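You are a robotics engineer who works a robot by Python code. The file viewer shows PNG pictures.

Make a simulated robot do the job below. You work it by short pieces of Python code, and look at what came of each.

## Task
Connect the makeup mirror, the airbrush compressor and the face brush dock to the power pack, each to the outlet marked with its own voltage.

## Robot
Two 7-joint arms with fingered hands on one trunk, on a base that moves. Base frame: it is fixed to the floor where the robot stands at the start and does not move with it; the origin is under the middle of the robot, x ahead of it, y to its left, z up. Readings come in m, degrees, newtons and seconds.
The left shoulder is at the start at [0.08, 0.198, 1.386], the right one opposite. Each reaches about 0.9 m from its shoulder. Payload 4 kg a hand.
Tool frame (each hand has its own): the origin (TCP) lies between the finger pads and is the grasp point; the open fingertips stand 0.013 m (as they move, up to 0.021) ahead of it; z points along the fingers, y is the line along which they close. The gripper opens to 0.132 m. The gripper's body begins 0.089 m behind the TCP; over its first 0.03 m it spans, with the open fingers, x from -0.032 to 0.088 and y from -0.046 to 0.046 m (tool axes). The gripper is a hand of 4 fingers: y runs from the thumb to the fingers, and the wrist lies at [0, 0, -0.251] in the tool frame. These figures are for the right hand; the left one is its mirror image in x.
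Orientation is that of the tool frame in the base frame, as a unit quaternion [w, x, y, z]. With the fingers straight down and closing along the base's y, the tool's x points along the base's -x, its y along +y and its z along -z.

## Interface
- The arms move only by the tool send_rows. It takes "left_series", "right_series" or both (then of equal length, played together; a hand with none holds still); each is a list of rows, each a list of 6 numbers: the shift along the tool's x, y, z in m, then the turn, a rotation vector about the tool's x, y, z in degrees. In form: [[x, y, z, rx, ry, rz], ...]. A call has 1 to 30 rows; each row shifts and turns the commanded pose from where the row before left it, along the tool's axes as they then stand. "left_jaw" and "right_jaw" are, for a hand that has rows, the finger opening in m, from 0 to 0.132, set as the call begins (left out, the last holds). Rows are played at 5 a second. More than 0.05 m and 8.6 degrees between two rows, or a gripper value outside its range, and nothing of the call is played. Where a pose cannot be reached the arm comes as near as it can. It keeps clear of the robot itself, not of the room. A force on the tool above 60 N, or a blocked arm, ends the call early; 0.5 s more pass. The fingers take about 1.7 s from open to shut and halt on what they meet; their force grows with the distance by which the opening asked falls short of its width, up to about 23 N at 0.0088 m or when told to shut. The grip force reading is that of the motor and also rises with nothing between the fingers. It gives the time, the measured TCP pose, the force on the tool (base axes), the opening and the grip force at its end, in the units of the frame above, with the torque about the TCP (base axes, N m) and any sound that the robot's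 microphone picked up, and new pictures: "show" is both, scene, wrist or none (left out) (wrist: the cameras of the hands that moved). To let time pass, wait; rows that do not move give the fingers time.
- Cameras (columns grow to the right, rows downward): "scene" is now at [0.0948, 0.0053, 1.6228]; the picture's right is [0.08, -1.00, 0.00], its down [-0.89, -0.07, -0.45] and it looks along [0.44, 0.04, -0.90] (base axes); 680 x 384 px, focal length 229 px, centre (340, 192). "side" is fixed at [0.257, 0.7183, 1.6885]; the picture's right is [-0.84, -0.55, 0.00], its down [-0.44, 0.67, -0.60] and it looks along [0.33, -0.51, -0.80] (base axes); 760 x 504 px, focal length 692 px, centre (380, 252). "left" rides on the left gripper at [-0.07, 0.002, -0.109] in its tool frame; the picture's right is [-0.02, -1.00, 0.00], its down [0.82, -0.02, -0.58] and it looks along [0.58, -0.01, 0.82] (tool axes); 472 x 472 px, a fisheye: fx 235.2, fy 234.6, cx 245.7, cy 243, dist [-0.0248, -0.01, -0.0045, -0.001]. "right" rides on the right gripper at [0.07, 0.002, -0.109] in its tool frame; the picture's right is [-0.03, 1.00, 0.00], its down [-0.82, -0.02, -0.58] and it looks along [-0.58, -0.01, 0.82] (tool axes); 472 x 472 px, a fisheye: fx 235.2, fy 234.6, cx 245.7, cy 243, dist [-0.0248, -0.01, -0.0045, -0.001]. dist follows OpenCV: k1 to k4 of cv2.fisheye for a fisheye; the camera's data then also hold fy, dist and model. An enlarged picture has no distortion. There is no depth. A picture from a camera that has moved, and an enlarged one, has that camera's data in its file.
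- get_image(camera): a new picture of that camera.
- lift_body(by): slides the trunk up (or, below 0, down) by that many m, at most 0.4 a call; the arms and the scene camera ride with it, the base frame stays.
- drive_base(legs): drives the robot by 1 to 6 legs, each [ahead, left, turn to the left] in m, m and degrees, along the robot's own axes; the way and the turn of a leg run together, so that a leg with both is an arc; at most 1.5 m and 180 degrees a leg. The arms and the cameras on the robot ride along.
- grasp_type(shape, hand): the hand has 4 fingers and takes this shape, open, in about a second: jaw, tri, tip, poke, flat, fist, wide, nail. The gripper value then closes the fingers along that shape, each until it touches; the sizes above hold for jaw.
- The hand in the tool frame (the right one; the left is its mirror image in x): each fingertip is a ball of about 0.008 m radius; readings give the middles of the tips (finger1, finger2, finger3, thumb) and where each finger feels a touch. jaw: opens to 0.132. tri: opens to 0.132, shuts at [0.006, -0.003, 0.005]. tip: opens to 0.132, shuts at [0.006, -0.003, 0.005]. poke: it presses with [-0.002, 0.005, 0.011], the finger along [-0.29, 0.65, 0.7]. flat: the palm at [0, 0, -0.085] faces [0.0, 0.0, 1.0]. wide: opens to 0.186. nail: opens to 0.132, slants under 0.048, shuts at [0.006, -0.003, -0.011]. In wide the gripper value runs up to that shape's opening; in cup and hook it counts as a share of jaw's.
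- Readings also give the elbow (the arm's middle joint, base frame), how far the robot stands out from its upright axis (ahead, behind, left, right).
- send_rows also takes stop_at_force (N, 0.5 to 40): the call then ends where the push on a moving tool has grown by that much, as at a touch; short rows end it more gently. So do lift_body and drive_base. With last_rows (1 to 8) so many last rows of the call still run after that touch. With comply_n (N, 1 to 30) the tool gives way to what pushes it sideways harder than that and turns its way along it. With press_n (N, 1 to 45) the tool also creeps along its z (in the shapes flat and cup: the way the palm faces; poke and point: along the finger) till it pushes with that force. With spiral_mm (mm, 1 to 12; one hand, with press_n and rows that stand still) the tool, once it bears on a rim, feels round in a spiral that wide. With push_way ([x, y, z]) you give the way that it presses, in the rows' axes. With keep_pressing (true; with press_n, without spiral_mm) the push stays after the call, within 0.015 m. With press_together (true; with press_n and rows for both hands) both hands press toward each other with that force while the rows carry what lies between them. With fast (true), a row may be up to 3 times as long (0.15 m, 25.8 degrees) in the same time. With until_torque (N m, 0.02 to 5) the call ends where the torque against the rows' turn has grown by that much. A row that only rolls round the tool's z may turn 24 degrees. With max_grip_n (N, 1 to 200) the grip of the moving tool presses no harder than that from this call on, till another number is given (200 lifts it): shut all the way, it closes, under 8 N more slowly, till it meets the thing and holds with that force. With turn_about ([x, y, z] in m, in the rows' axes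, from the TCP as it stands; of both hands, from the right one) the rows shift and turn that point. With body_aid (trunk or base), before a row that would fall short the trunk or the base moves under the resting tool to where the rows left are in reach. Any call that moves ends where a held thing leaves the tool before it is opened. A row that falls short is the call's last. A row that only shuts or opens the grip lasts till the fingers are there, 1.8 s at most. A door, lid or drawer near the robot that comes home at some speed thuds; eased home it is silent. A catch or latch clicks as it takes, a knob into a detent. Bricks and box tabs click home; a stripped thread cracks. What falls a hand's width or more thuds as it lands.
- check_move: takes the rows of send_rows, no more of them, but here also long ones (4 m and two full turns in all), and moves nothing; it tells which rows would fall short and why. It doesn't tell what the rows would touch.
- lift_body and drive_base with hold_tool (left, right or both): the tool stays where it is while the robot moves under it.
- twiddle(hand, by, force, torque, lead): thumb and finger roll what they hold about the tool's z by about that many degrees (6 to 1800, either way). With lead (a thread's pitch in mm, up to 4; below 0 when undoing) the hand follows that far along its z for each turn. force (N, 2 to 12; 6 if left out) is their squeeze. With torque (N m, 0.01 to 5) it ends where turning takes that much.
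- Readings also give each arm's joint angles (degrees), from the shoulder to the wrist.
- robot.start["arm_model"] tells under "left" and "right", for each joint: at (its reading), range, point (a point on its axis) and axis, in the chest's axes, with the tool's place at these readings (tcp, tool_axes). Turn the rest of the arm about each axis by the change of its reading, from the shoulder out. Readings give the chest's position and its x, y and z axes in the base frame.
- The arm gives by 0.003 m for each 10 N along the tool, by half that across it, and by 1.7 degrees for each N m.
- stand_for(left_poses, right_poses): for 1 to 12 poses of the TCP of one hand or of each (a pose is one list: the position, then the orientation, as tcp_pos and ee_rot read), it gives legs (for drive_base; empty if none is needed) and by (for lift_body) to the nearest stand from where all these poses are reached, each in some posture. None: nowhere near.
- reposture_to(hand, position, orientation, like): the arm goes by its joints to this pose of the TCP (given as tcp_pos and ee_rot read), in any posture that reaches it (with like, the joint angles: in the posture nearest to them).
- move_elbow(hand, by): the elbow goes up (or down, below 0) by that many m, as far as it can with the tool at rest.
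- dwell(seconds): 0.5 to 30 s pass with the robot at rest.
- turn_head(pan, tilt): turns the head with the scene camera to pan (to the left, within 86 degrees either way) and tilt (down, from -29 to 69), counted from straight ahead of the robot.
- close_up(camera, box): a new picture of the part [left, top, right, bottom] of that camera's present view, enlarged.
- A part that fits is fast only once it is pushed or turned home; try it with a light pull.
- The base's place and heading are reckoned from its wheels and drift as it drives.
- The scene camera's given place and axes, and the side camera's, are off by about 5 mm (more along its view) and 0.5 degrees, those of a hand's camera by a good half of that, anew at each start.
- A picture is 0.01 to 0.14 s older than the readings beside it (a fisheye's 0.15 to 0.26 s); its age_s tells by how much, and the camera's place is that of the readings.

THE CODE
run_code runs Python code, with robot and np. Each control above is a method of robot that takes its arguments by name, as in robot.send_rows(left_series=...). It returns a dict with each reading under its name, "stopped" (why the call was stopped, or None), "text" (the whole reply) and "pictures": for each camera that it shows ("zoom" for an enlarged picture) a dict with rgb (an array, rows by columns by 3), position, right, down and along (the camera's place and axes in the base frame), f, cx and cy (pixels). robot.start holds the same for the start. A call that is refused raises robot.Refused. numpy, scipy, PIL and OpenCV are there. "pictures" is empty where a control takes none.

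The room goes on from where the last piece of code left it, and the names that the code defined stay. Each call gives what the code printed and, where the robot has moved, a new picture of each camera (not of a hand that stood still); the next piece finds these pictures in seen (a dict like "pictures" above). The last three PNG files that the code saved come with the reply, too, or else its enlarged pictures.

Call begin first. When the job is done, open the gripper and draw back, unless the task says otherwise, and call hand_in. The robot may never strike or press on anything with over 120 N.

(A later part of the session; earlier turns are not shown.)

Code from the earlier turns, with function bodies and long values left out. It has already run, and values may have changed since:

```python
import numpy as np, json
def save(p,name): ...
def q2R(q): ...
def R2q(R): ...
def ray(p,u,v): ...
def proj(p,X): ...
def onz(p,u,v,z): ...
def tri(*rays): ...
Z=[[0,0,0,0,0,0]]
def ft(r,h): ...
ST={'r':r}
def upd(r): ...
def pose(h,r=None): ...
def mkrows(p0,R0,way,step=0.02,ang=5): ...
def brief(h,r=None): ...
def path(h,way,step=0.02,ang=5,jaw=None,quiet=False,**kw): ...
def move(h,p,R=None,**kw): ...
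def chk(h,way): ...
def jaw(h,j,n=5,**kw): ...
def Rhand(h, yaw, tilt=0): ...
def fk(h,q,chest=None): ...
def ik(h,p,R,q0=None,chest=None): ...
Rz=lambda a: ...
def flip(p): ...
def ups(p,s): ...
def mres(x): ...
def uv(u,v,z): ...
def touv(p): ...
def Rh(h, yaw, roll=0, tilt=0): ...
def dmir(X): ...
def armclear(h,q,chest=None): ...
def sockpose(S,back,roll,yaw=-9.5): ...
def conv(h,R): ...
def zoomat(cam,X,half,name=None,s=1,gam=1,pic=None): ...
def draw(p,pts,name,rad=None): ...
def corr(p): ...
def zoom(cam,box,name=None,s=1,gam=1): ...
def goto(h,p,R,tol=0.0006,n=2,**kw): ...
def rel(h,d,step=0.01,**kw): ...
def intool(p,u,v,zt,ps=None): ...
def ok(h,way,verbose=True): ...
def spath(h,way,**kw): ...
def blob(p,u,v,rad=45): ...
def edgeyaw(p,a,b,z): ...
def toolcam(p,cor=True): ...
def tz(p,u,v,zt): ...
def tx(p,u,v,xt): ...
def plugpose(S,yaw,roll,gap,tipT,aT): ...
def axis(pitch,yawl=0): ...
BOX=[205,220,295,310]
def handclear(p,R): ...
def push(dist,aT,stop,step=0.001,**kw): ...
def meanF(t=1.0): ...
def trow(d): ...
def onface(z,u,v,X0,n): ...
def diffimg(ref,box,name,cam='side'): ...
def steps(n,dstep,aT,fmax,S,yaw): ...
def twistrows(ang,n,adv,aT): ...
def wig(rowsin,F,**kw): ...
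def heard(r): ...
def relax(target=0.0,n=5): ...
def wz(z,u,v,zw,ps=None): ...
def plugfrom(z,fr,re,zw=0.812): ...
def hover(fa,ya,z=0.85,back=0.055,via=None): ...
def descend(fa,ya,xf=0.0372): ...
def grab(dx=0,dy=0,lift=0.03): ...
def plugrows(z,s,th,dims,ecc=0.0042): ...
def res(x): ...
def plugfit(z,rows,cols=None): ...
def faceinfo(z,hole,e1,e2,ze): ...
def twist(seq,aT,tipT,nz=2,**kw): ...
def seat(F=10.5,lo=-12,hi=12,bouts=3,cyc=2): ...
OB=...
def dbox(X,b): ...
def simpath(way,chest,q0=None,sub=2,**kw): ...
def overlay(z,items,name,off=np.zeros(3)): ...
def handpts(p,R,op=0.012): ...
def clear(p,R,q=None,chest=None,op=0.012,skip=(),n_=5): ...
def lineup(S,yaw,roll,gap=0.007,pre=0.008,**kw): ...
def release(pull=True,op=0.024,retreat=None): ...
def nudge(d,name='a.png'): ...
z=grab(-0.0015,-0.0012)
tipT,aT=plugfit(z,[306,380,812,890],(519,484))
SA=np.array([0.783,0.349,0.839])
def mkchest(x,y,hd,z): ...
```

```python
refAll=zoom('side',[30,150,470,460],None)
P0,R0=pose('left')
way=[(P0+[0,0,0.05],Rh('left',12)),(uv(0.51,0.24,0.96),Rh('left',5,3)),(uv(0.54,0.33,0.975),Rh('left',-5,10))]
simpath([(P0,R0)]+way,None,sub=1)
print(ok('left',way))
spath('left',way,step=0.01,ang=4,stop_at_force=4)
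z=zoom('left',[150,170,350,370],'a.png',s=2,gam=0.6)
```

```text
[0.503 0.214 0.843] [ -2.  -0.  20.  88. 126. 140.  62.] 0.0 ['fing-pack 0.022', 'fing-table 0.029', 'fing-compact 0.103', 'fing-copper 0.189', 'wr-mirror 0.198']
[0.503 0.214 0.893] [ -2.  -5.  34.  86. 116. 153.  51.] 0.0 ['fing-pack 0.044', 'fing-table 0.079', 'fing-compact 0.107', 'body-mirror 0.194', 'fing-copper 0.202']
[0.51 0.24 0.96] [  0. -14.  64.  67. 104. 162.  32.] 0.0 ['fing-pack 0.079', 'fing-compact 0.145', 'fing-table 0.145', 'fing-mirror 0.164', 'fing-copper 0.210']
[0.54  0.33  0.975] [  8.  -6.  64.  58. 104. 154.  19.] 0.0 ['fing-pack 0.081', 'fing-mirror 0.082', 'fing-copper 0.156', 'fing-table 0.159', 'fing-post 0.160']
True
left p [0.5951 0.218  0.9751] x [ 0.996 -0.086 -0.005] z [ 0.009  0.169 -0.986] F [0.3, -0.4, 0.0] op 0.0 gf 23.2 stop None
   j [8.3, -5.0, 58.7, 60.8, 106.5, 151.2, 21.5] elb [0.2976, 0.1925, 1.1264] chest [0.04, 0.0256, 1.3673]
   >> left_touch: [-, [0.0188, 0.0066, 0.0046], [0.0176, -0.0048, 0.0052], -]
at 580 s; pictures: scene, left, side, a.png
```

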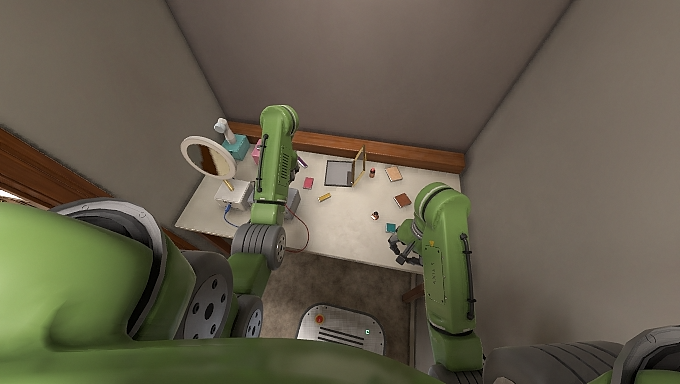

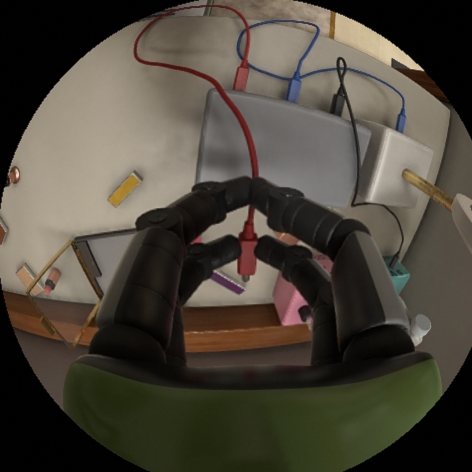

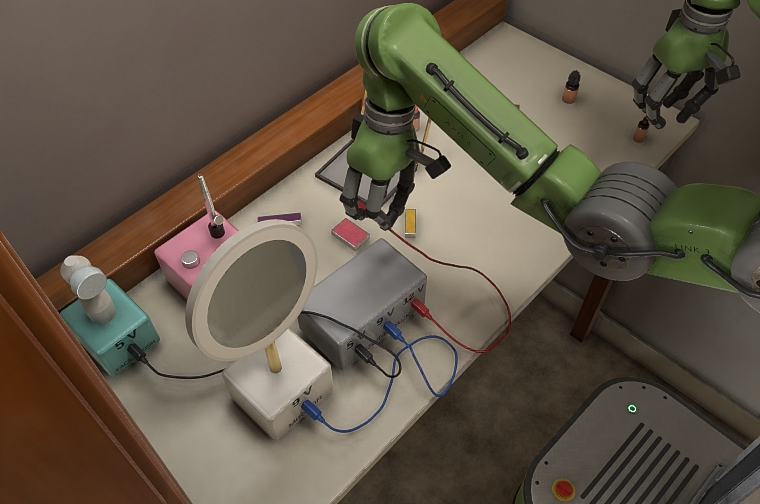

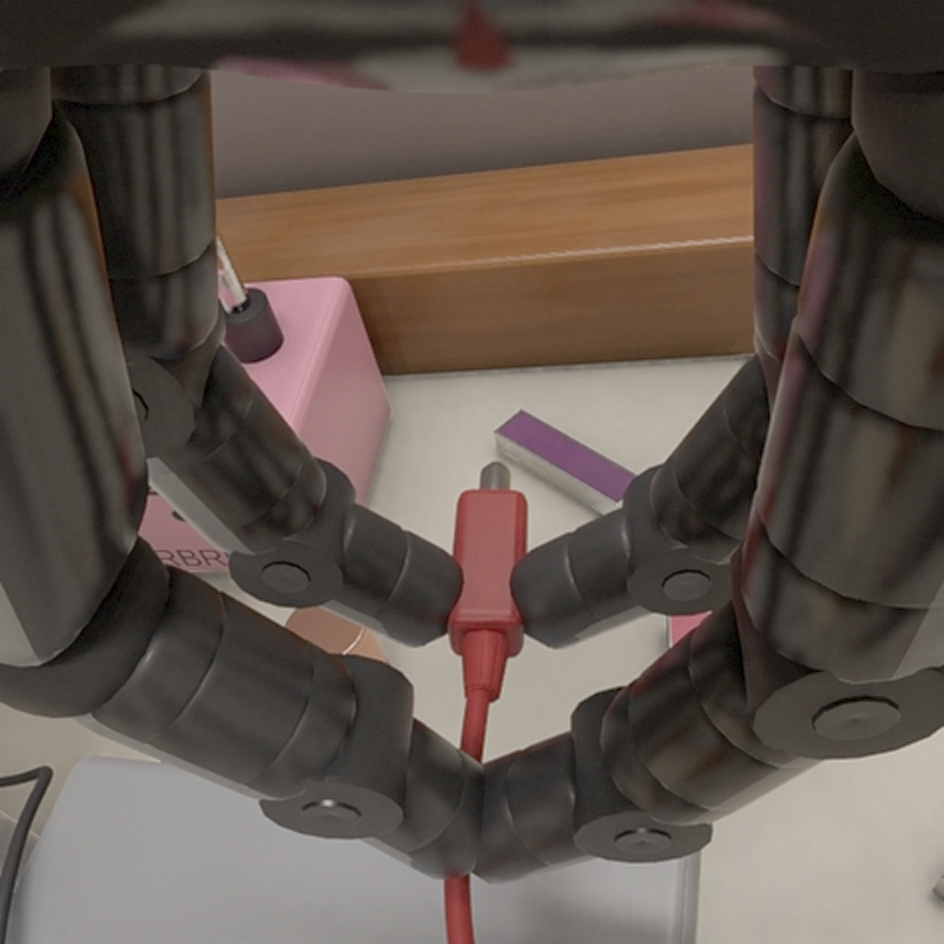

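```python
P0,R0=pose('left')
w1=[(uv(0.59,0.40,0.96),Rh('left',-11,16))]
simpath([(P0,R0)]+w1,None,sub=2); print(ok('left',w1))
c=np.array([0.0388,0.026,0])+Rz(-11.9)@[0.10,-0.018,0]
ch=mkchest(c[0],c[1],-27.9,1.365)
way=w1+[(uv(0.625,0.45,0.955),Rh('left',-11,16)),(uv(0.635,0.49,0.92),Rh('left',-11,16)),plugpose(SA,-11.3,15,0.011,tipT,aT),plugpose(SA,-11.3,15,-0.009,tipT,aT),plugpose(SA,-11.3,7,-0.009,tipT,aT),plugpose(SA,-11.3,22,-0.005,tipT,aT)]
OB['pack']=(0.465,0.59,0.298,0.475,0.878)
simpath(way,ch,q0=[30,0,50,65,110,140,15],sub=2)
```

```text
[0.541 0.33  0.975] [  8.  -5.  59.  61. 106. 151.  21.] 0.0 ['fing-pack 0.081', 'fing-mirror 0.081', 'fing-copper 0.155', 'fing-table 0.159', 'fing-post 0.159']
[0.565 0.365 0.968] [ 11.   3.  52.  58. 110. 143.  22.] 0.0 ['fing-mirror 0.053', 'fing-pack 0.073', 'fing-post 0.128', 'fing-copper 0.128', 'fing-mbase 0.141']
[0.59 0.4  0.96] [ 13.  10.  45.  55. 114. 134.  24.] 0.0 ['fing-mirror 0.046', 'fing-pack 0.065', 'fing-post 0.104', 'fing-copper 0.106', 'fing-mbase 0.110']
True
[0.59 0.4  0.96] [ 41. -21.  57.  80. 110. 141.   4.] 0.0 ['fing-mirror 0.046', 'fing-pack 0.065', 'fing-post 0.104', 'fing-copper 0.106', 'fing-mbase 0.110']
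[0.607 0.425 0.958] [ 44. -14.  54.  76. 112. 138.   5.] 0.0 ['body-mirror 0.050', 'fing-pack 0.062', 'fing-cup 0.089', 'fing-post 0.093', 'fing-Abox 0.095']
[0.625 0.45  0.955] [ 46.  -7.  51.  71. 115. 135.   6.] 0.0 ['cam-mirror 0.029', 'fing-pack 0.062', 'fing-cup 0.069', 'fing-Abox 0.079', 'blk-airb 0.081']
[0.63  0.47  0.938] [ 48.  -4.  46.  69. 119. 130.   8.] 0.0 ['cam-mirror 0.015', 'fing-pack 0.047', 'fing-cup 0.061', 'fing-Abox 0.063', 'blk-airb 0.063']
[0.635 0.49  0.92 ] [ 50.   0.  42.  67. 123. 124.  11.] 0.0 ['cam-mirror 0.014', 'fing-pack 0.035', 'fing-Abox 0.047', 'blk-airb 0.050', 'fing-cup 0.054']
[0.636 0.492 0.883] [ 50.   2.  36.  66. 129. 116.  16.] 0.0 ['fing-pack 0.018', 'cam-mirror 0.021', 'fing-Abox 0.033', 'fing-copper 0.038', 'blk-airb 0.049']
[0.637 0.494 0.846] [ 51.   3.  31.  64. 135. 107.  21.] 0.0 ['fing-copper 0.012', 'fing-pack 0.017', 'fing-table 0.029', 'fing-Abox 0.030', 'cam-mirror 0.035']
[0.647 0.494 0.846] [ 50.   5.  30.  63. 135. 107.  23.] 0.0 ['fing-copper 0.012', 'fing-Abox 0.020', 'blk-cup 0.026', 'fing-pack 0.027', 'fing-table 0.029']
[0.657 0.494 0.846] [ 50.   7.  29.  61. 135. 106.  24.] 0.0 ['fing-Abox 0.010', 'fing-copper 0.011', 'blk-cup 0.018', 'fing-table 0.029', 'blk-airb 0.029']
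[0.657 0.495 0.846] [ 51.   9.  29.  59. 137. 108.  21.] 0.0 ['fing-Abox 0.010', 'fing-copper 0.013', 'blk-cup 0.019', 'blk-airb 0.029', 'fing-knob 0.029']
[0.657 0.495 0.846] [ 53.  12.  29.  56. 140. 111.  18.] 0.0 ['fing-Abox 0.010', 'fing-copper 0.015', 'blk-cup 0.021', 'fore-mirror 0.027', 'fing-knob 0.029']
[0.655 0.494 0.846] [ 50.   7.  29.  61. 135. 107.  23.] 0.0 ['fing-copper 0.011', 'fing-Abox 0.012', 'blk-cup 0.020', 'fing-table 0.029', 'blk-airb 0.031']
[0.653 0.493 0.846] [ 47.   3.  29.  65. 130. 102.  29.] 0.0 ['fing-copper 0.008', 'fing-Abox 0.014', 'blk-cup 0.019', 'fing-table 0.027', 'fing-pack 0.033']
at 580 s; pictures: scene, side
```

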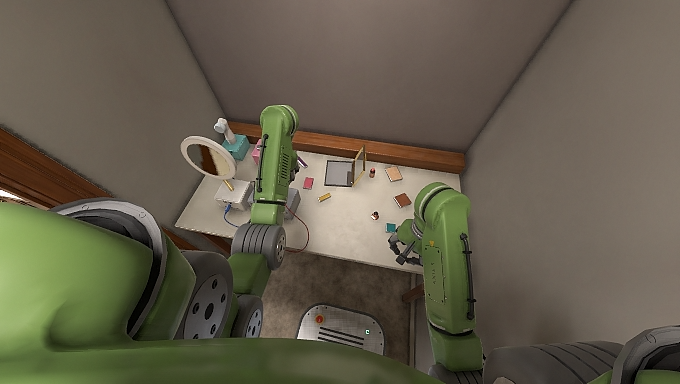

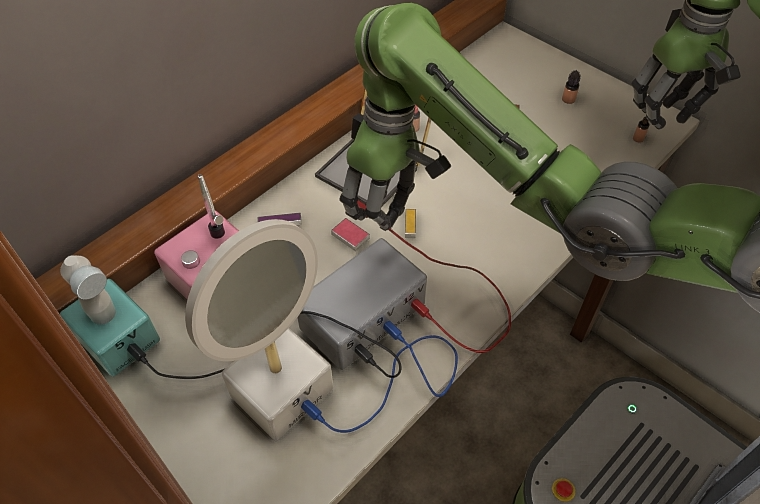

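```python
w1=[(uv(0.595,0.40,0.955),Rh('left',-11,20))]
spath('left',w1,step=0.01,ang=4,stop_at_force=4)
r=upd(robot.drive_base(legs=[[0.10,-0.018,0],[0,0,-16]],hold_tool='left')); print(r['stopped'],r['robot x, y, heading'],r['right_tcp_pos']); brief('left')
z=zoom('left',[150,170,350,370],'a.png',s=2,gam=0.6)
```

```text
left p [0.6639 0.2769 0.957 ] x [ 0.981 -0.195  0.006] z [ 0.073  0.339 -0.938] F [0.2, 0.0, -1.3] op 0.0 gf 23.5 stop None
   j [10.5, 10.2, 42.2, 56.5, 112.0, 130.7, 26.9] elb [0.3404, 0.1992, 1.1266] chest [0.0403, 0.0257, 1.3673]
   >> left_touch: [-, [0.0191, 0.0069, 0.0046], [0.0181, -0.005, 0.0045], -]
None [0.1284, -0.012, -27.5] [0.3695, -0.2785, 1.0007]
left p [0.6612 0.278  0.9566] x [ 0.981 -0.193  0.006] z [ 0.072  0.337 -0.939] F [-0.7, 0.2, 0.0] op 0.0 gf 23.0 stop None
   j [38.7, -21.7, 56.2, 81.2, 110.1, 135.4, 10.2] elb [0.3593, 0.137, 1.0946] chest [0.1336, -0.0114, 1.3677]
   >> left_touch: [-, [0.0174, 0.0073, 0.0055], [0.0185, -0.0051, 0.0045], -]
at 589 s; pictures: scene, right, left, side, a.png
```

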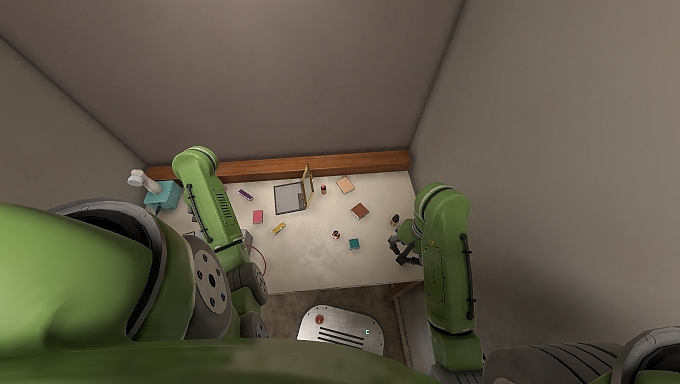

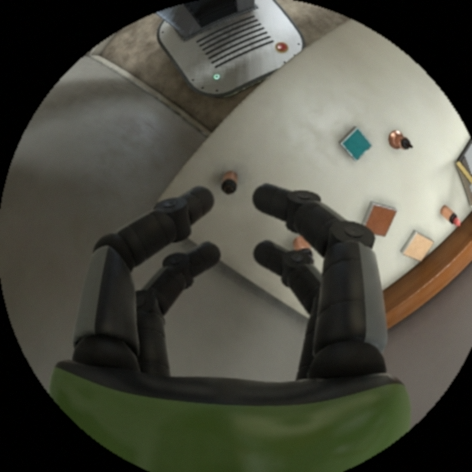

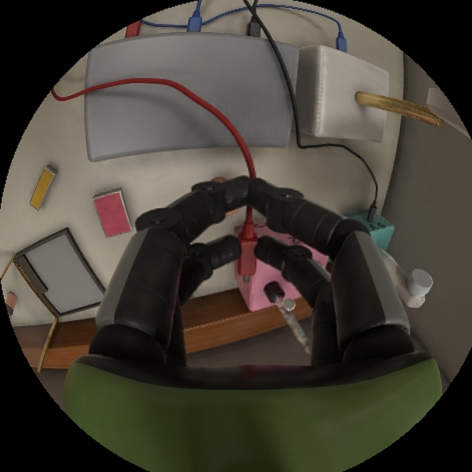

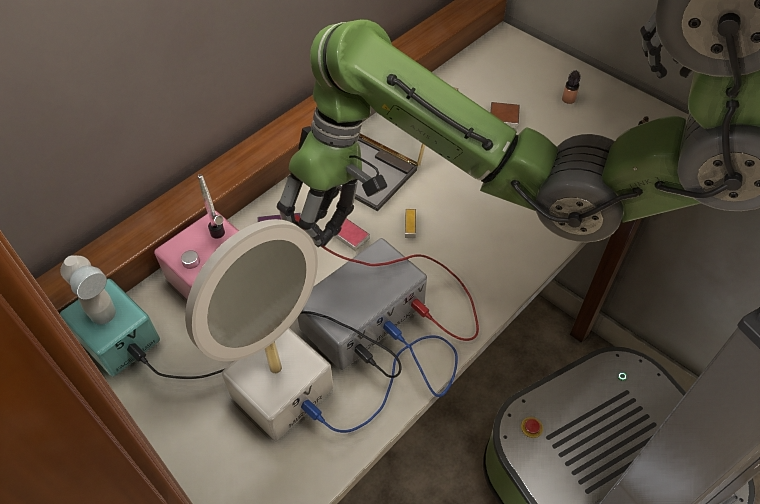

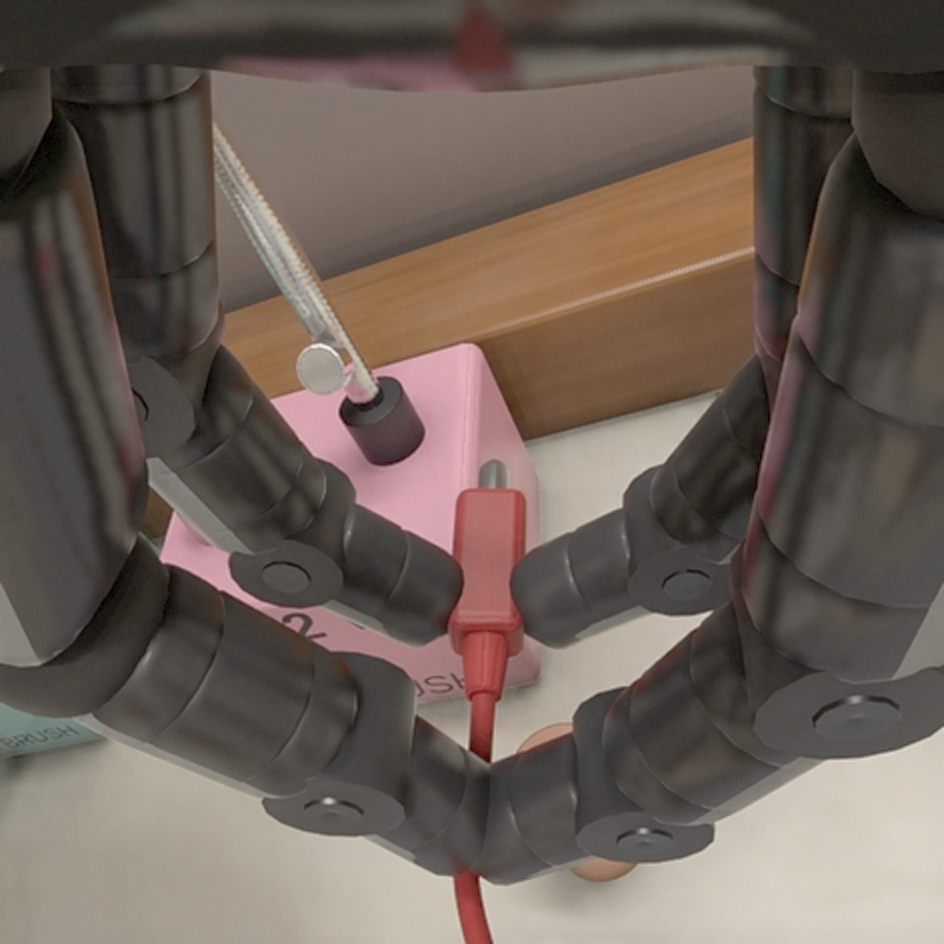

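```python
print('A foot right',touv(wz(z,535,681,0.801)),'A rear right top',touv(wz(z,474,345,0.877)),'copper foot',touv(wz(z,603,881,0.80)),'copper top far',touv(wz(z,560,724,0.84)),'holder top',touv(wz(z,370,400,0.90)))
way=[(uv(0.615,0.44,0.93),Rh('left',-11,22))]
P0,R0=pose('left'); simpath([(P0,R0)]+way,None,sub=2)
spath('left',way,step=0.008,ang=4,stop_at_force=4)
z=zoom('left',[150,170,350,370],'a.png',s=2,gam=0.6)
z2=zoom('left',[130,60,370,300],'b.png',s=2,gam=0.6)
```

```text
A foot right [0.6922 0.445  0.801 ] A rear right top [0.7819 0.4425 0.877 ] copper foot [0.6195 0.4238 0.8   ] copper top far [0.6514 0.4246 0.84  ] holder top [0.7372 0.4652 0.9   ]
[0.594 0.402 0.957] [ 38. -21.  56.  81. 110. 135.  10.] 0.0 ['fing-mirror 0.050', 'fing-pack 0.061', 'fing-copper 0.100', 'fing-mbase 0.107', 'fing-post 0.107']
[0.604 0.421 0.943] [ 40. -17.  52.  78. 113. 130.  13.] 0.0 ['fing-pack 0.047', 'body-mirror 0.055', 'fing-copper 0.084', 'fing-mbase 0.087', 'fing-Abox 0.088']
[0.615 0.44  0.93 ] [ 41. -13.  48.  76. 116. 125.  16.] 0.0 ['fing-pack 0.034', 'cam-mirror 0.046', 'fing-Abox 0.069', 'fing-copper 0.070', 'fing-mbase 0.071']
left p [0.6891 0.3119 0.9309] x [ 0.982 -0.191 -0.   ] z [ 0.071  0.366 -0.928] F [-0.3, 0.2, -0.1] op 0.0 gf 23.1 stop None
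   j [41.6, -12.9, 48.0, 76.1, 115.5, 125.8, 15.0] elb [0.3826, 0.1472, 1.0873] chest [0.134, -0.0112, 1.3677]
   >> left_touch: [-, [0.0178, 0.0061, 0.0051], [0.0182, -0.0044, 0.0047], -]
at 596 s; pictures: scene, left, side, a.png, b.png
```

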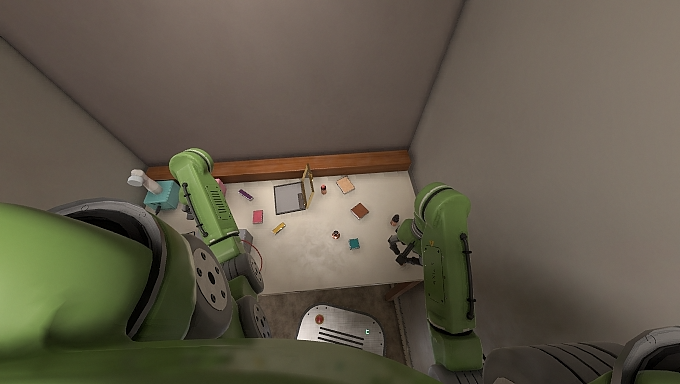

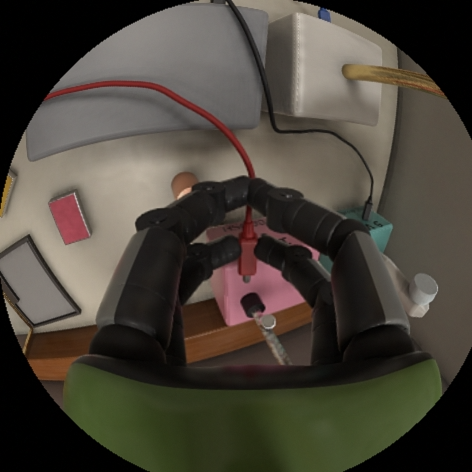

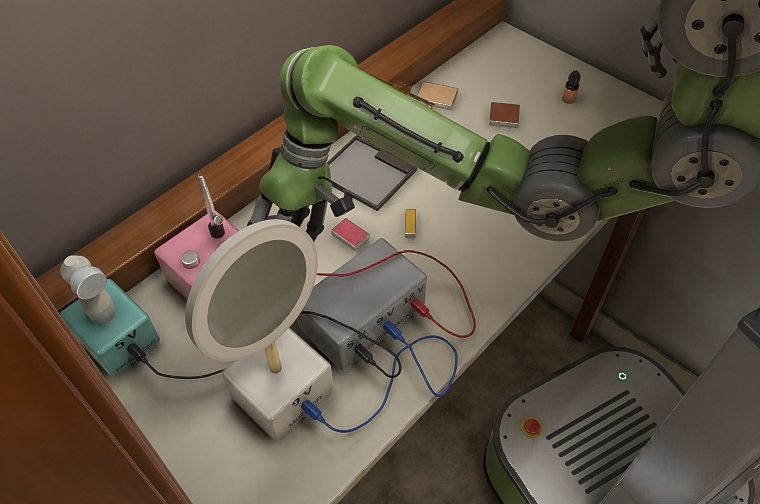

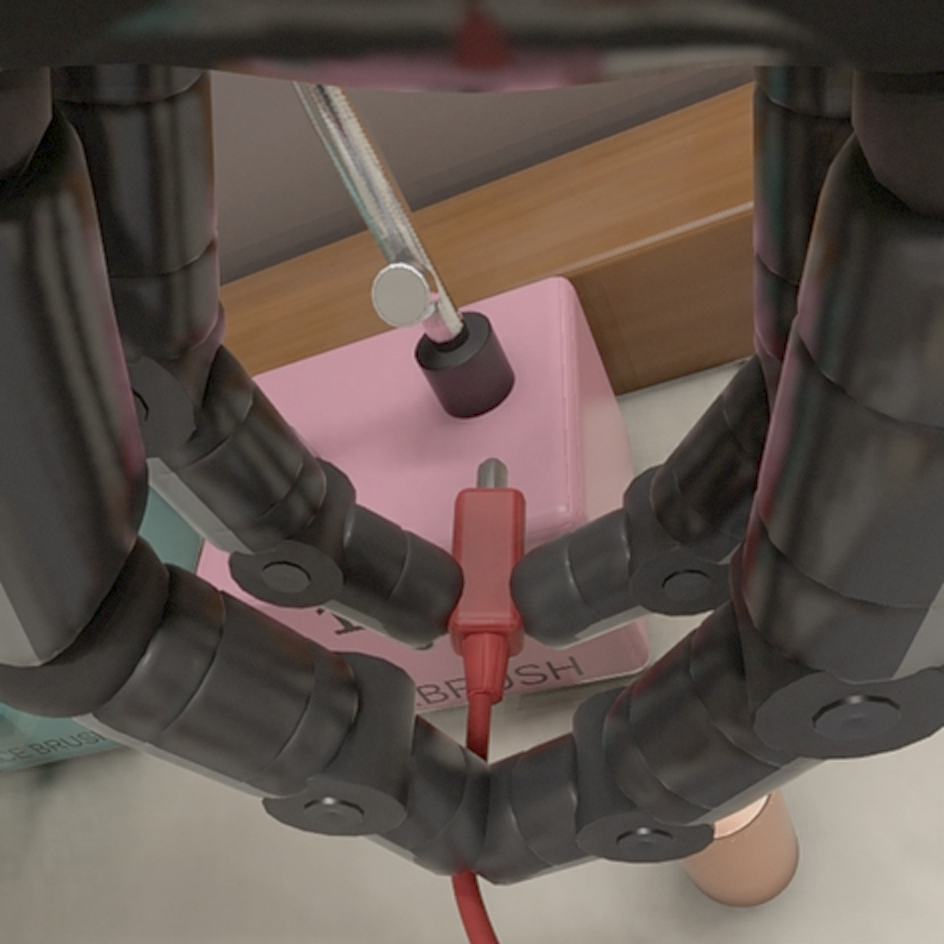

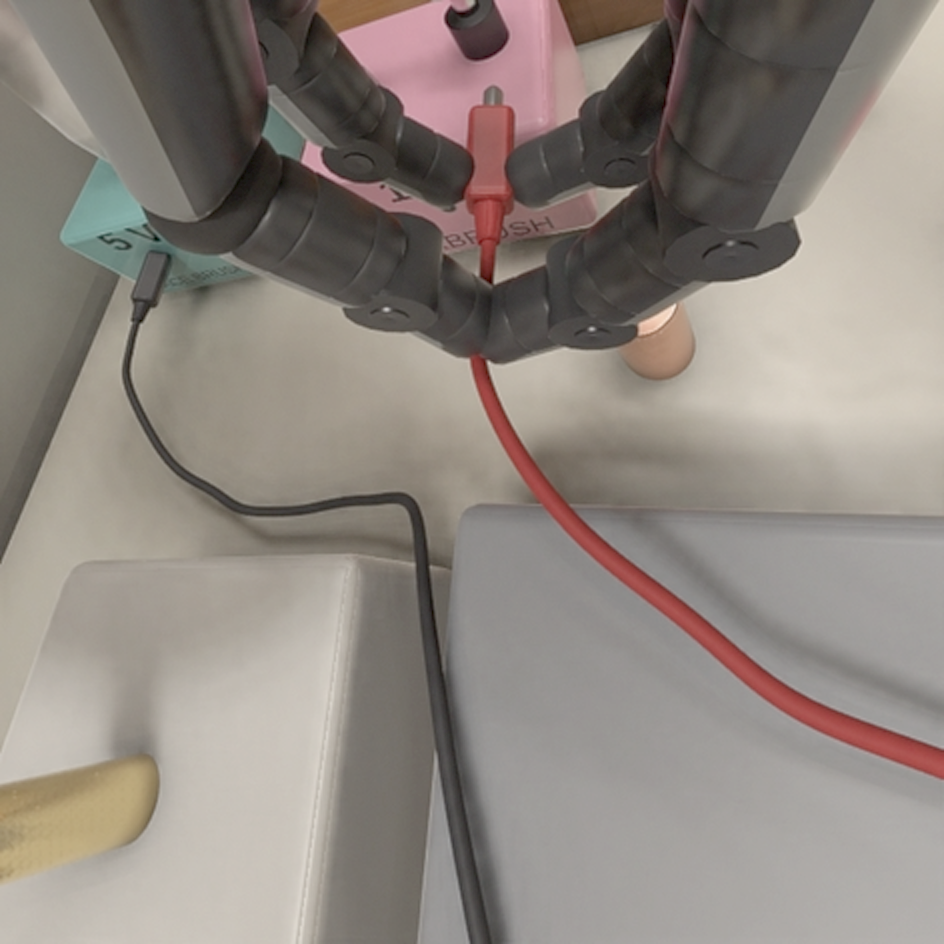

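```python
print('pack corner',touv(wz(z2,465,508,0.877)),touv(wz(z2,900,518,0.877)))
print('mirror base',touv(wz(z2,350,558,0.877)),touv(wz(z2,80,563,0.877)))
for zz in (0.802,0.82,0.84): print('black',zz,touv(wz(z2,408,497,zz)),touv(wz(z2,250,510,zz)))
yA=faceinfo(z,(424,642),(418,713),(630,674),0.801)
SAn=wz(z,424,642,0.839); print(touv(SAn))
print('copper foot',[touv(wz(z,*q,0.80)).round(3) for q in ((745,906),(799,855),(700,888))])
print('copper top',[touv(wz(z,*q,0.84)).round(3) for q in ((770,796),(720,838))])
```

```text
pack corner [0.5676 0.4665 0.877 ] [0.5643 0.371  0.877 ]
mirror base [0.5566 0.4987 0.877 ] [0.5545 0.5977 0.877 ]
black 0.802 [0.5817 0.5258 0.802 ] [0.5783 0.6032 0.802 ]
black 0.82 [0.579  0.5156 0.82  ] [0.5759 0.587  0.82  ]
black 0.84 [0.576  0.5043 0.84  ] [0.5732 0.5689 0.84  ]
yaw -10.8 hole on that plane [0.7763 0.3549 0.8382] hole at z .838 [0.7764 0.355  0.838 ]
[0.6911 0.4997 0.839 ]
copper foot [array([0.62 , 0.424, 0.8  ]), array([0.632, 0.409, 0.8  ]), array([0.626, 0.435, 0.8  ])]
copper top [array([0.631, 0.411, 0.84 ]), array([0.623, 0.423, 0.84 ])]
at 596 s; pictures: none, as the robot has not moved
```

```python
OB['copper']=(0.619,0.647,0.409,0.438,0.842); OB['Abox']=(0.691,0.79,0.44,0.56,0.877); OB['pack']=(0.45,0.57,0.298,0.468,0.878); OB['cup']=(0.71,0.745,0.456,0.478,0.93); OB['airb']=(0.728,0.75,0.456,0.478,1.008)
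SA=SAn.copy(); yA=-11.0; roll=16
pp,RR=plugpose(SA,yA,roll,0.016,tipT,aT)
p1,R1=plugpose(SA+[0,0,0.055],yA,24,0.014,tipT,aT)
p2,R2=plugpose(SA+[0,0,0.025],yA,20,0.016,tipT,aT)
way=[(uv(0.626,0.47,0.917),Rh('left',-11,25)),(p1,R1),(p2,R2)]
P0,R0=pose('left'); simpath([(P0,R0)]+way+[(pp,RR)],None,sub=2)
print(ok('left',way+[(pp,RR)]))
```

```text
[0.615 0.441 0.931] [ 42. -13.  48.  76. 115. 126.  15.] 0.0 ['fing-pack 0.042', 'cam-mirror 0.044', 'fing-Abox 0.065', 'fing-cup 0.068', 'fing-copper 0.071']
[0.62  0.455 0.924] [ 42. -10.  45.  74. 117. 122.  17.] 0.0 ['cam-mirror 0.035', 'fing-pack 0.040', 'fing-Abox 0.056', 'fing-mbase 0.063', 'fing-cup 0.063']
[0.626 0.47  0.917] [ 43.  -8.  43.  73. 118. 118.  19.] 0.0 ['cam-mirror 0.029', 'fing-pack 0.039', 'fing-Abox 0.047', 'blk-airb 0.055', 'fing-cup 0.057']
[0.626 0.483 0.909] [ 45.  -7.  41.  72. 121. 115.  20.] 0.0 ['cam-mirror 0.019', 'fing-pack 0.035', 'fing-Abox 0.043', 'blk-airb 0.051', 'fing-mbase 0.051']
[0.626 0.497 0.901] [ 47.  -5.  40.  72. 124. 111.  21.] 0.0 ['cam-mirror 0.011', 'fing-pack 0.033', 'fing-Abox 0.040', 'fing-mbase 0.045', 'blk-airb 0.051']
[0.625 0.497 0.886] [ 48.  -4.  38.  70. 127. 110.  21.] 0.0 ['cam-mirror 0.014', 'fing-pack 0.027', 'fing-Abox 0.038', 'fing-copper 0.040', 'fing-mbase 0.042']
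[0.624 0.497 0.871] [ 49.  -3.  36.  69. 130. 108.  22.] 0.0 ['cam-mirror 0.017', 'fing-pack 0.025', 'fing-copper 0.029', 'fing-Abox 0.038', 'fing-mbase 0.039']
[0.624 0.497 0.859] [ 50.  -2.  35.  67. 132. 107.  22.] 0.0 ['cam-mirror 0.021', 'fing-copper 0.022', 'fing-pack 0.024', 'fing-mbase 0.037', 'fing-Abox 0.037']
[0.624 0.498 0.846] [ 51.  -0.  33.  65. 134. 106.  22.] 0.0 ['fing-copper 0.016', 'fing-pack 0.024', 'cam-mirror 0.025', 'fing-table 0.029', 'fing-mbase 0.037']
True
at 600 s; pictures: scene, side
```

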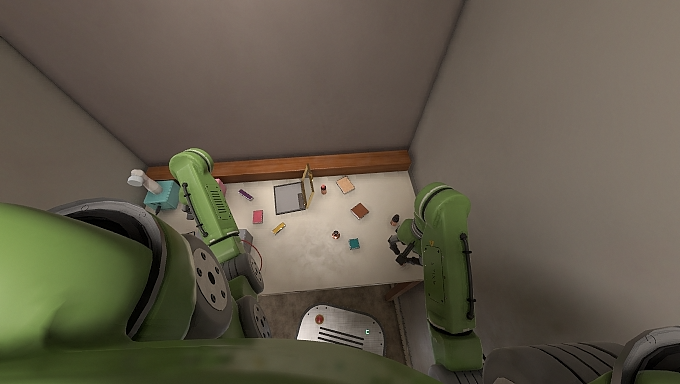

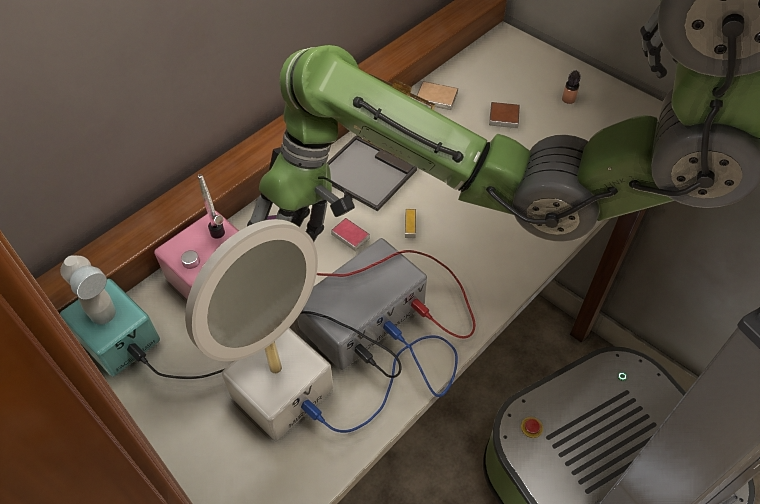

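```python
roll=17
pp,RR=plugpose(SA,yA,roll,0.013,tipT,aT)
Rr=lambda a:plugpose(SA,yA,a,0.013,tipT,aT)[1]
way=[(uv(0.628,0.465,0.905),Rr(24)),(uv(0.629,0.482,0.878),Rr(21)),(uv(0.628,0.495,0.86),Rr(19))]
P0,R0=pose('left'); simpath([(P0,R0)]+way+[(pp,RR)],None,sub=2)
spath('left',way[:2],step=0.006,ang=3,stop_at_force=3.5)
z=zoom('left',[150,170,350,370],'a.png',s=2,gam=0.6)
z2=zoom('left',[130,60,370,300],'b.png',s=2,gam=0.6)
```

```text
[0.615 0.441 0.931] [ 42. -13.  48.  76. 115. 126.  15.] 0.0 ['fing-pack 0.042', 'cam-mirror 0.044', 'fing-Abox 0.065', 'fing-cup 0.068', 'fing-copper 0.071']
[0.621 0.453 0.918] [ 42. -11.  45.  75. 119. 120.  19.] 0.0 ['fing-pack 0.036', 'cam-mirror 0.038', 'fing-Abox 0.052', 'fing-copper 0.058', 'fing-mbase 0.060']
[0.628 0.465 0.905] [ 43.  -9.  41.  74. 122. 115.  22.] 0.0 ['cam-mirror 0.034', 'fing-pack 0.035', 'fing-Abox 0.040', 'fing-copper 0.048', 'fing-mbase 0.054']
[0.629 0.474 0.892] [ 45.  -7.  39.  72. 125. 112.  22.] 0.0 ['cam-mirror 0.029', 'fing-pack 0.032', 'fing-Abox 0.036', 'fing-copper 0.038', 'fing-mbase 0.047']
[0.629 0.482 0.878] [ 47.  -5.  37.  70. 127. 110.  23.] 0.0 ['fing-copper 0.027', 'cam-mirror 0.027', 'fing-pack 0.030', 'fing-Abox 0.033', 'fing-mbase 0.045']
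[0.628 0.488 0.869] [ 48.  -3.  36.  69. 129. 108.  23.] 0.0 ['fing-copper 0.022', 'cam-mirror 0.026', 'fing-pack 0.029', 'fing-Abox 0.033', 'fing-mbase 0.043']
[0.628 0.495 0.86 ] [ 49.  -2.  35.  67. 131. 107.  23.] 0.0 ['fing-copper 0.020', 'cam-mirror 0.025', 'fing-pack 0.028', 'fing-Abox 0.033', 'fing-mbase 0.041']
[0.628 0.496 0.853] [ 50.  -1.  34.  66. 132. 106.  23.] 0.0 ['fing-copper 0.018', 'cam-mirror 0.027', 'fing-pack 0.027', 'fing-Abox 0.034', 'fing-table 0.035']
[0.627 0.498 0.846] [ 51.   0.  33.  65. 134. 105.  23.] 0.0 ['fing-copper 0.014', 'fing-pack 0.027', 'fing-table 0.028', 'cam-mirror 0.029', 'fing-Abox 0.034']
left p [0.7106 0.3488 0.8777] x [ 0.982 -0.187  0.036] z [ 0.101  0.35  -0.931] F [0.3, -0.6, 0.4] op 0.0 gf 22.8 stop None
   j [46.6, -4.6, 37.0, 71.0, 127.0, 110.2, 22.9] elb [0.3952, 0.159, 1.0779] chest [0.134, -0.011, 1.3677]
   >> left_touch: [-, [0.0176, 0.0069, 0.0047], [0.0183, -0.005, 0.005], -]
at 608 s; pictures: scene, left, side, a.png, b.png
```

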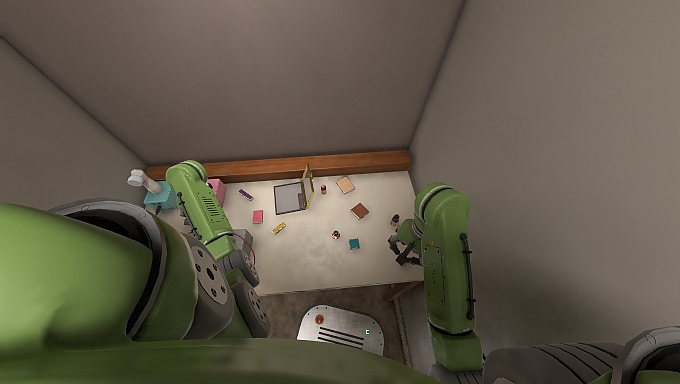

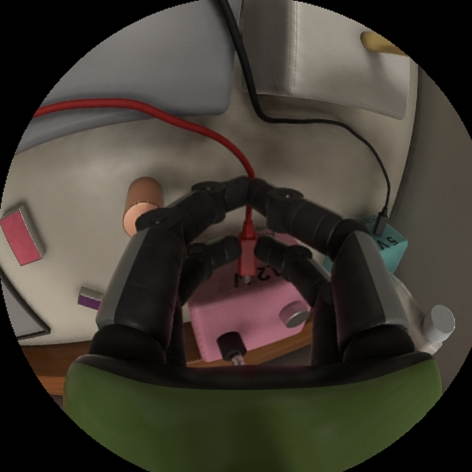

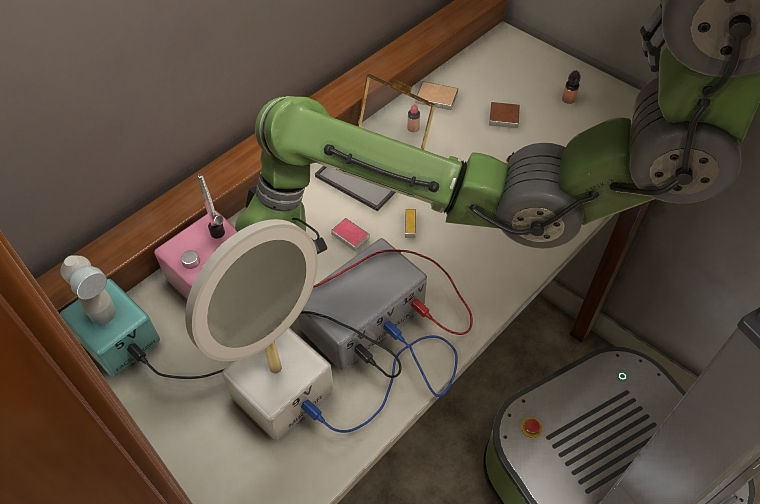

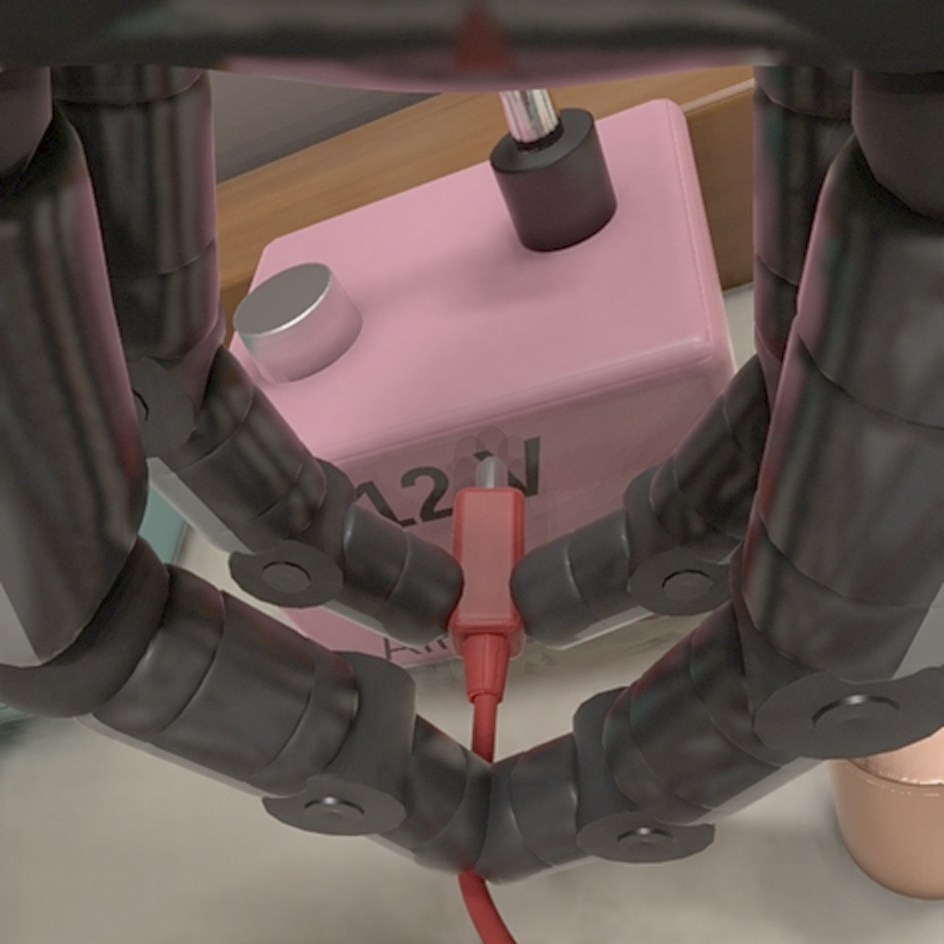

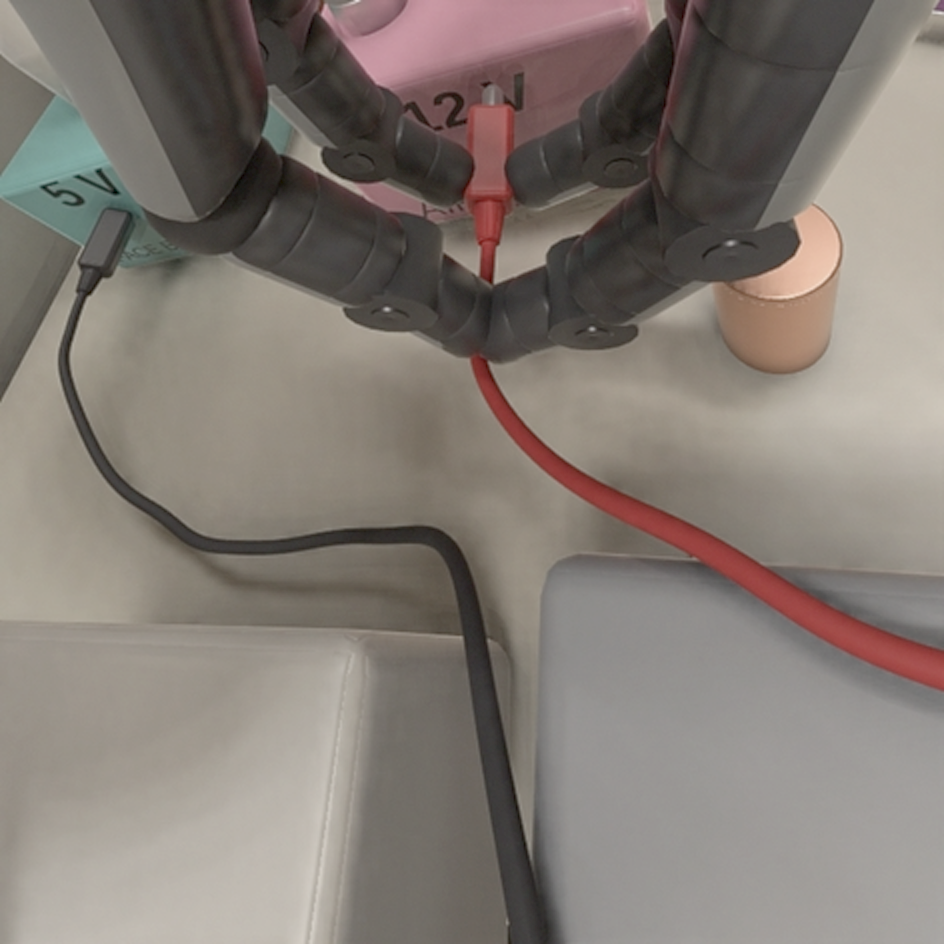

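```python
spath('left',[way[2],(pp,RR)],step=0.005,ang=2.5,stop_at_force=3.5)
upd(robot.send_rows(left_series=Z*2))
z=zoom('left',BOX,'a.png',s=2,gam=0.5); T=toolcam(z); print('expected',proj(T,tipT+0.013*aT))
z2=zoom('left',[130,110,370,350],'b.png',s=2,gam=0.6)
```

```text
left p [0.7129 0.3651 0.847 ] x [ 0.982 -0.187  0.039] z [ 0.091  0.278 -0.956] F [0.4, 0.2, 0.2] op 0.0 gf 23.4 stop None
   j [50.8, 0.1, 32.5, 66.0, 134.0, 105.5, 22.4] elb [0.405, 0.1721, 1.0779] chest [0.1347, -0.0118, 1.3679]
   >> left_touch: [-, [0.0179, 0.0065, 0.0047], [0.0178, -0.0041, 0.0048], -]
expected [526.196  198.6398]
at 615 s; pictures: scene, left, side, a.png, b.png
```

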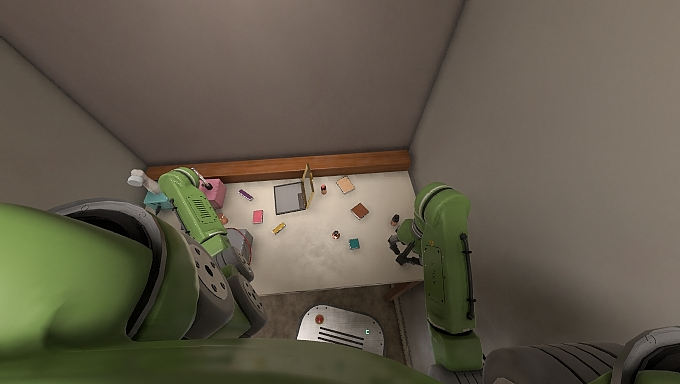

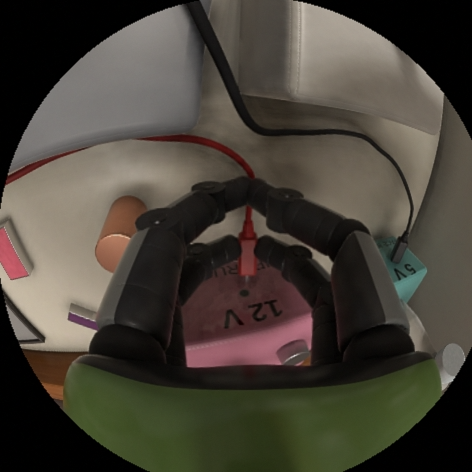

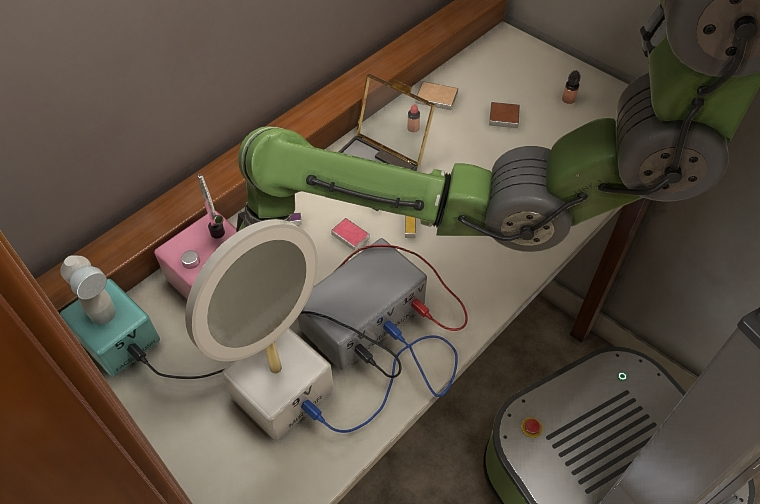

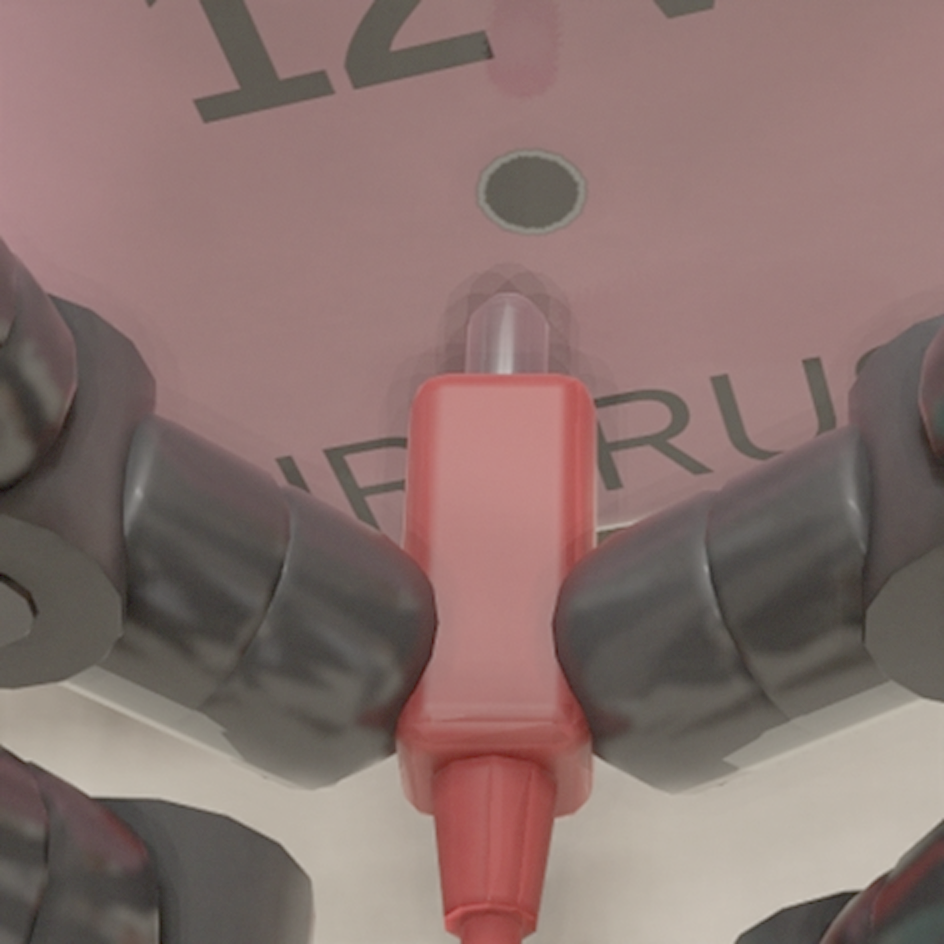

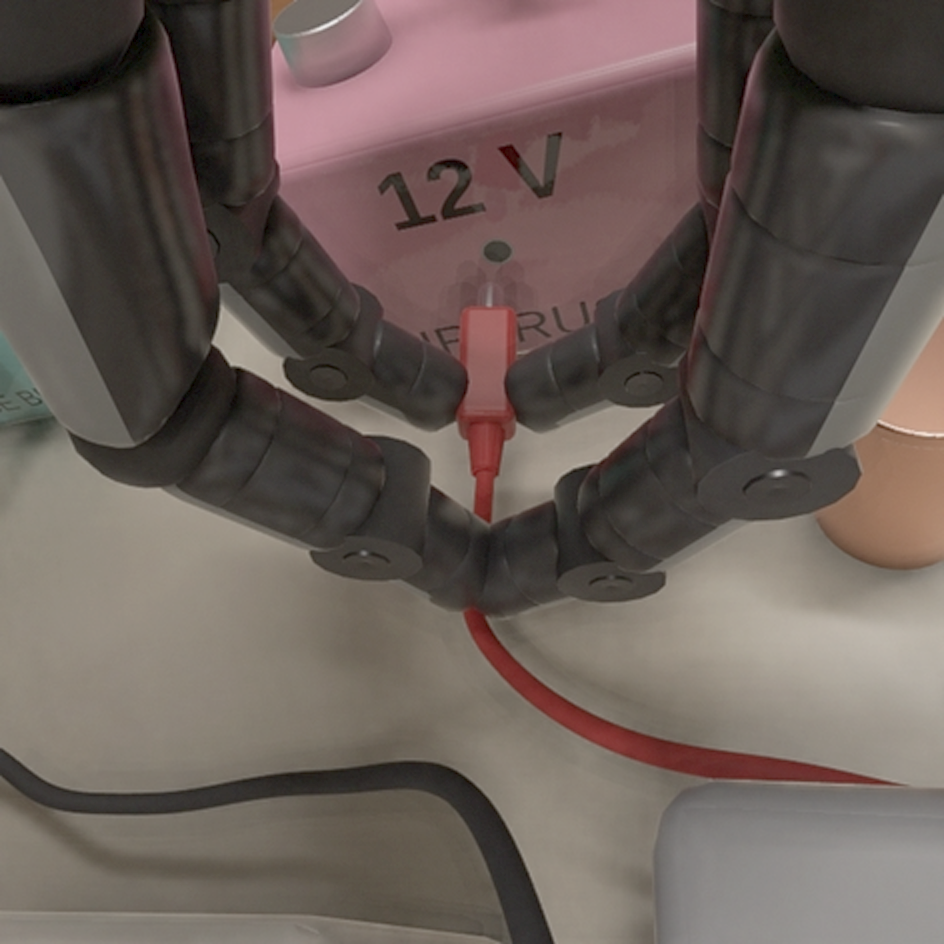

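```python
tipT,aT=plugfit(z,[293,375,815,908],(507,492))
S1=wz(z,531,192,0.839); print(touv(S1),touv(SA))
# reflection based: socket plane is midway between tip and its image
T=toolcam(z)
for g in (0.011,0.012,0.013,0.014): 
    P0,R0=pose('left'); n=R0.T@(Rz(yA)@[1,0,0]); print(g,proj(T,tipT+g*n).round(0),proj(T,tipT+2*g*n).round(0))
refA=zoom('side',[140,160,340,360],None)
```

```text
slide 0.0215 pitch 1.4 ecc 0.0042 res [ 0.9 -0.6 -1.2  0.8 -0.2] tip [0.0503 0.0004 0.0074] axis [ 0.9997 -0.0104 -0.0241]
[0.6934 0.4995 0.839 ] [0.6911 0.4997 0.839 ]
0.011 [514. 201.] [520. 105.]
0.012 [514. 192.] [521.  88.]
0.013 [515. 183.] [522.  71.]
0.014 [515. 174.] [523.  55.]
at 619 s; pictures: 630_zoom.png
```

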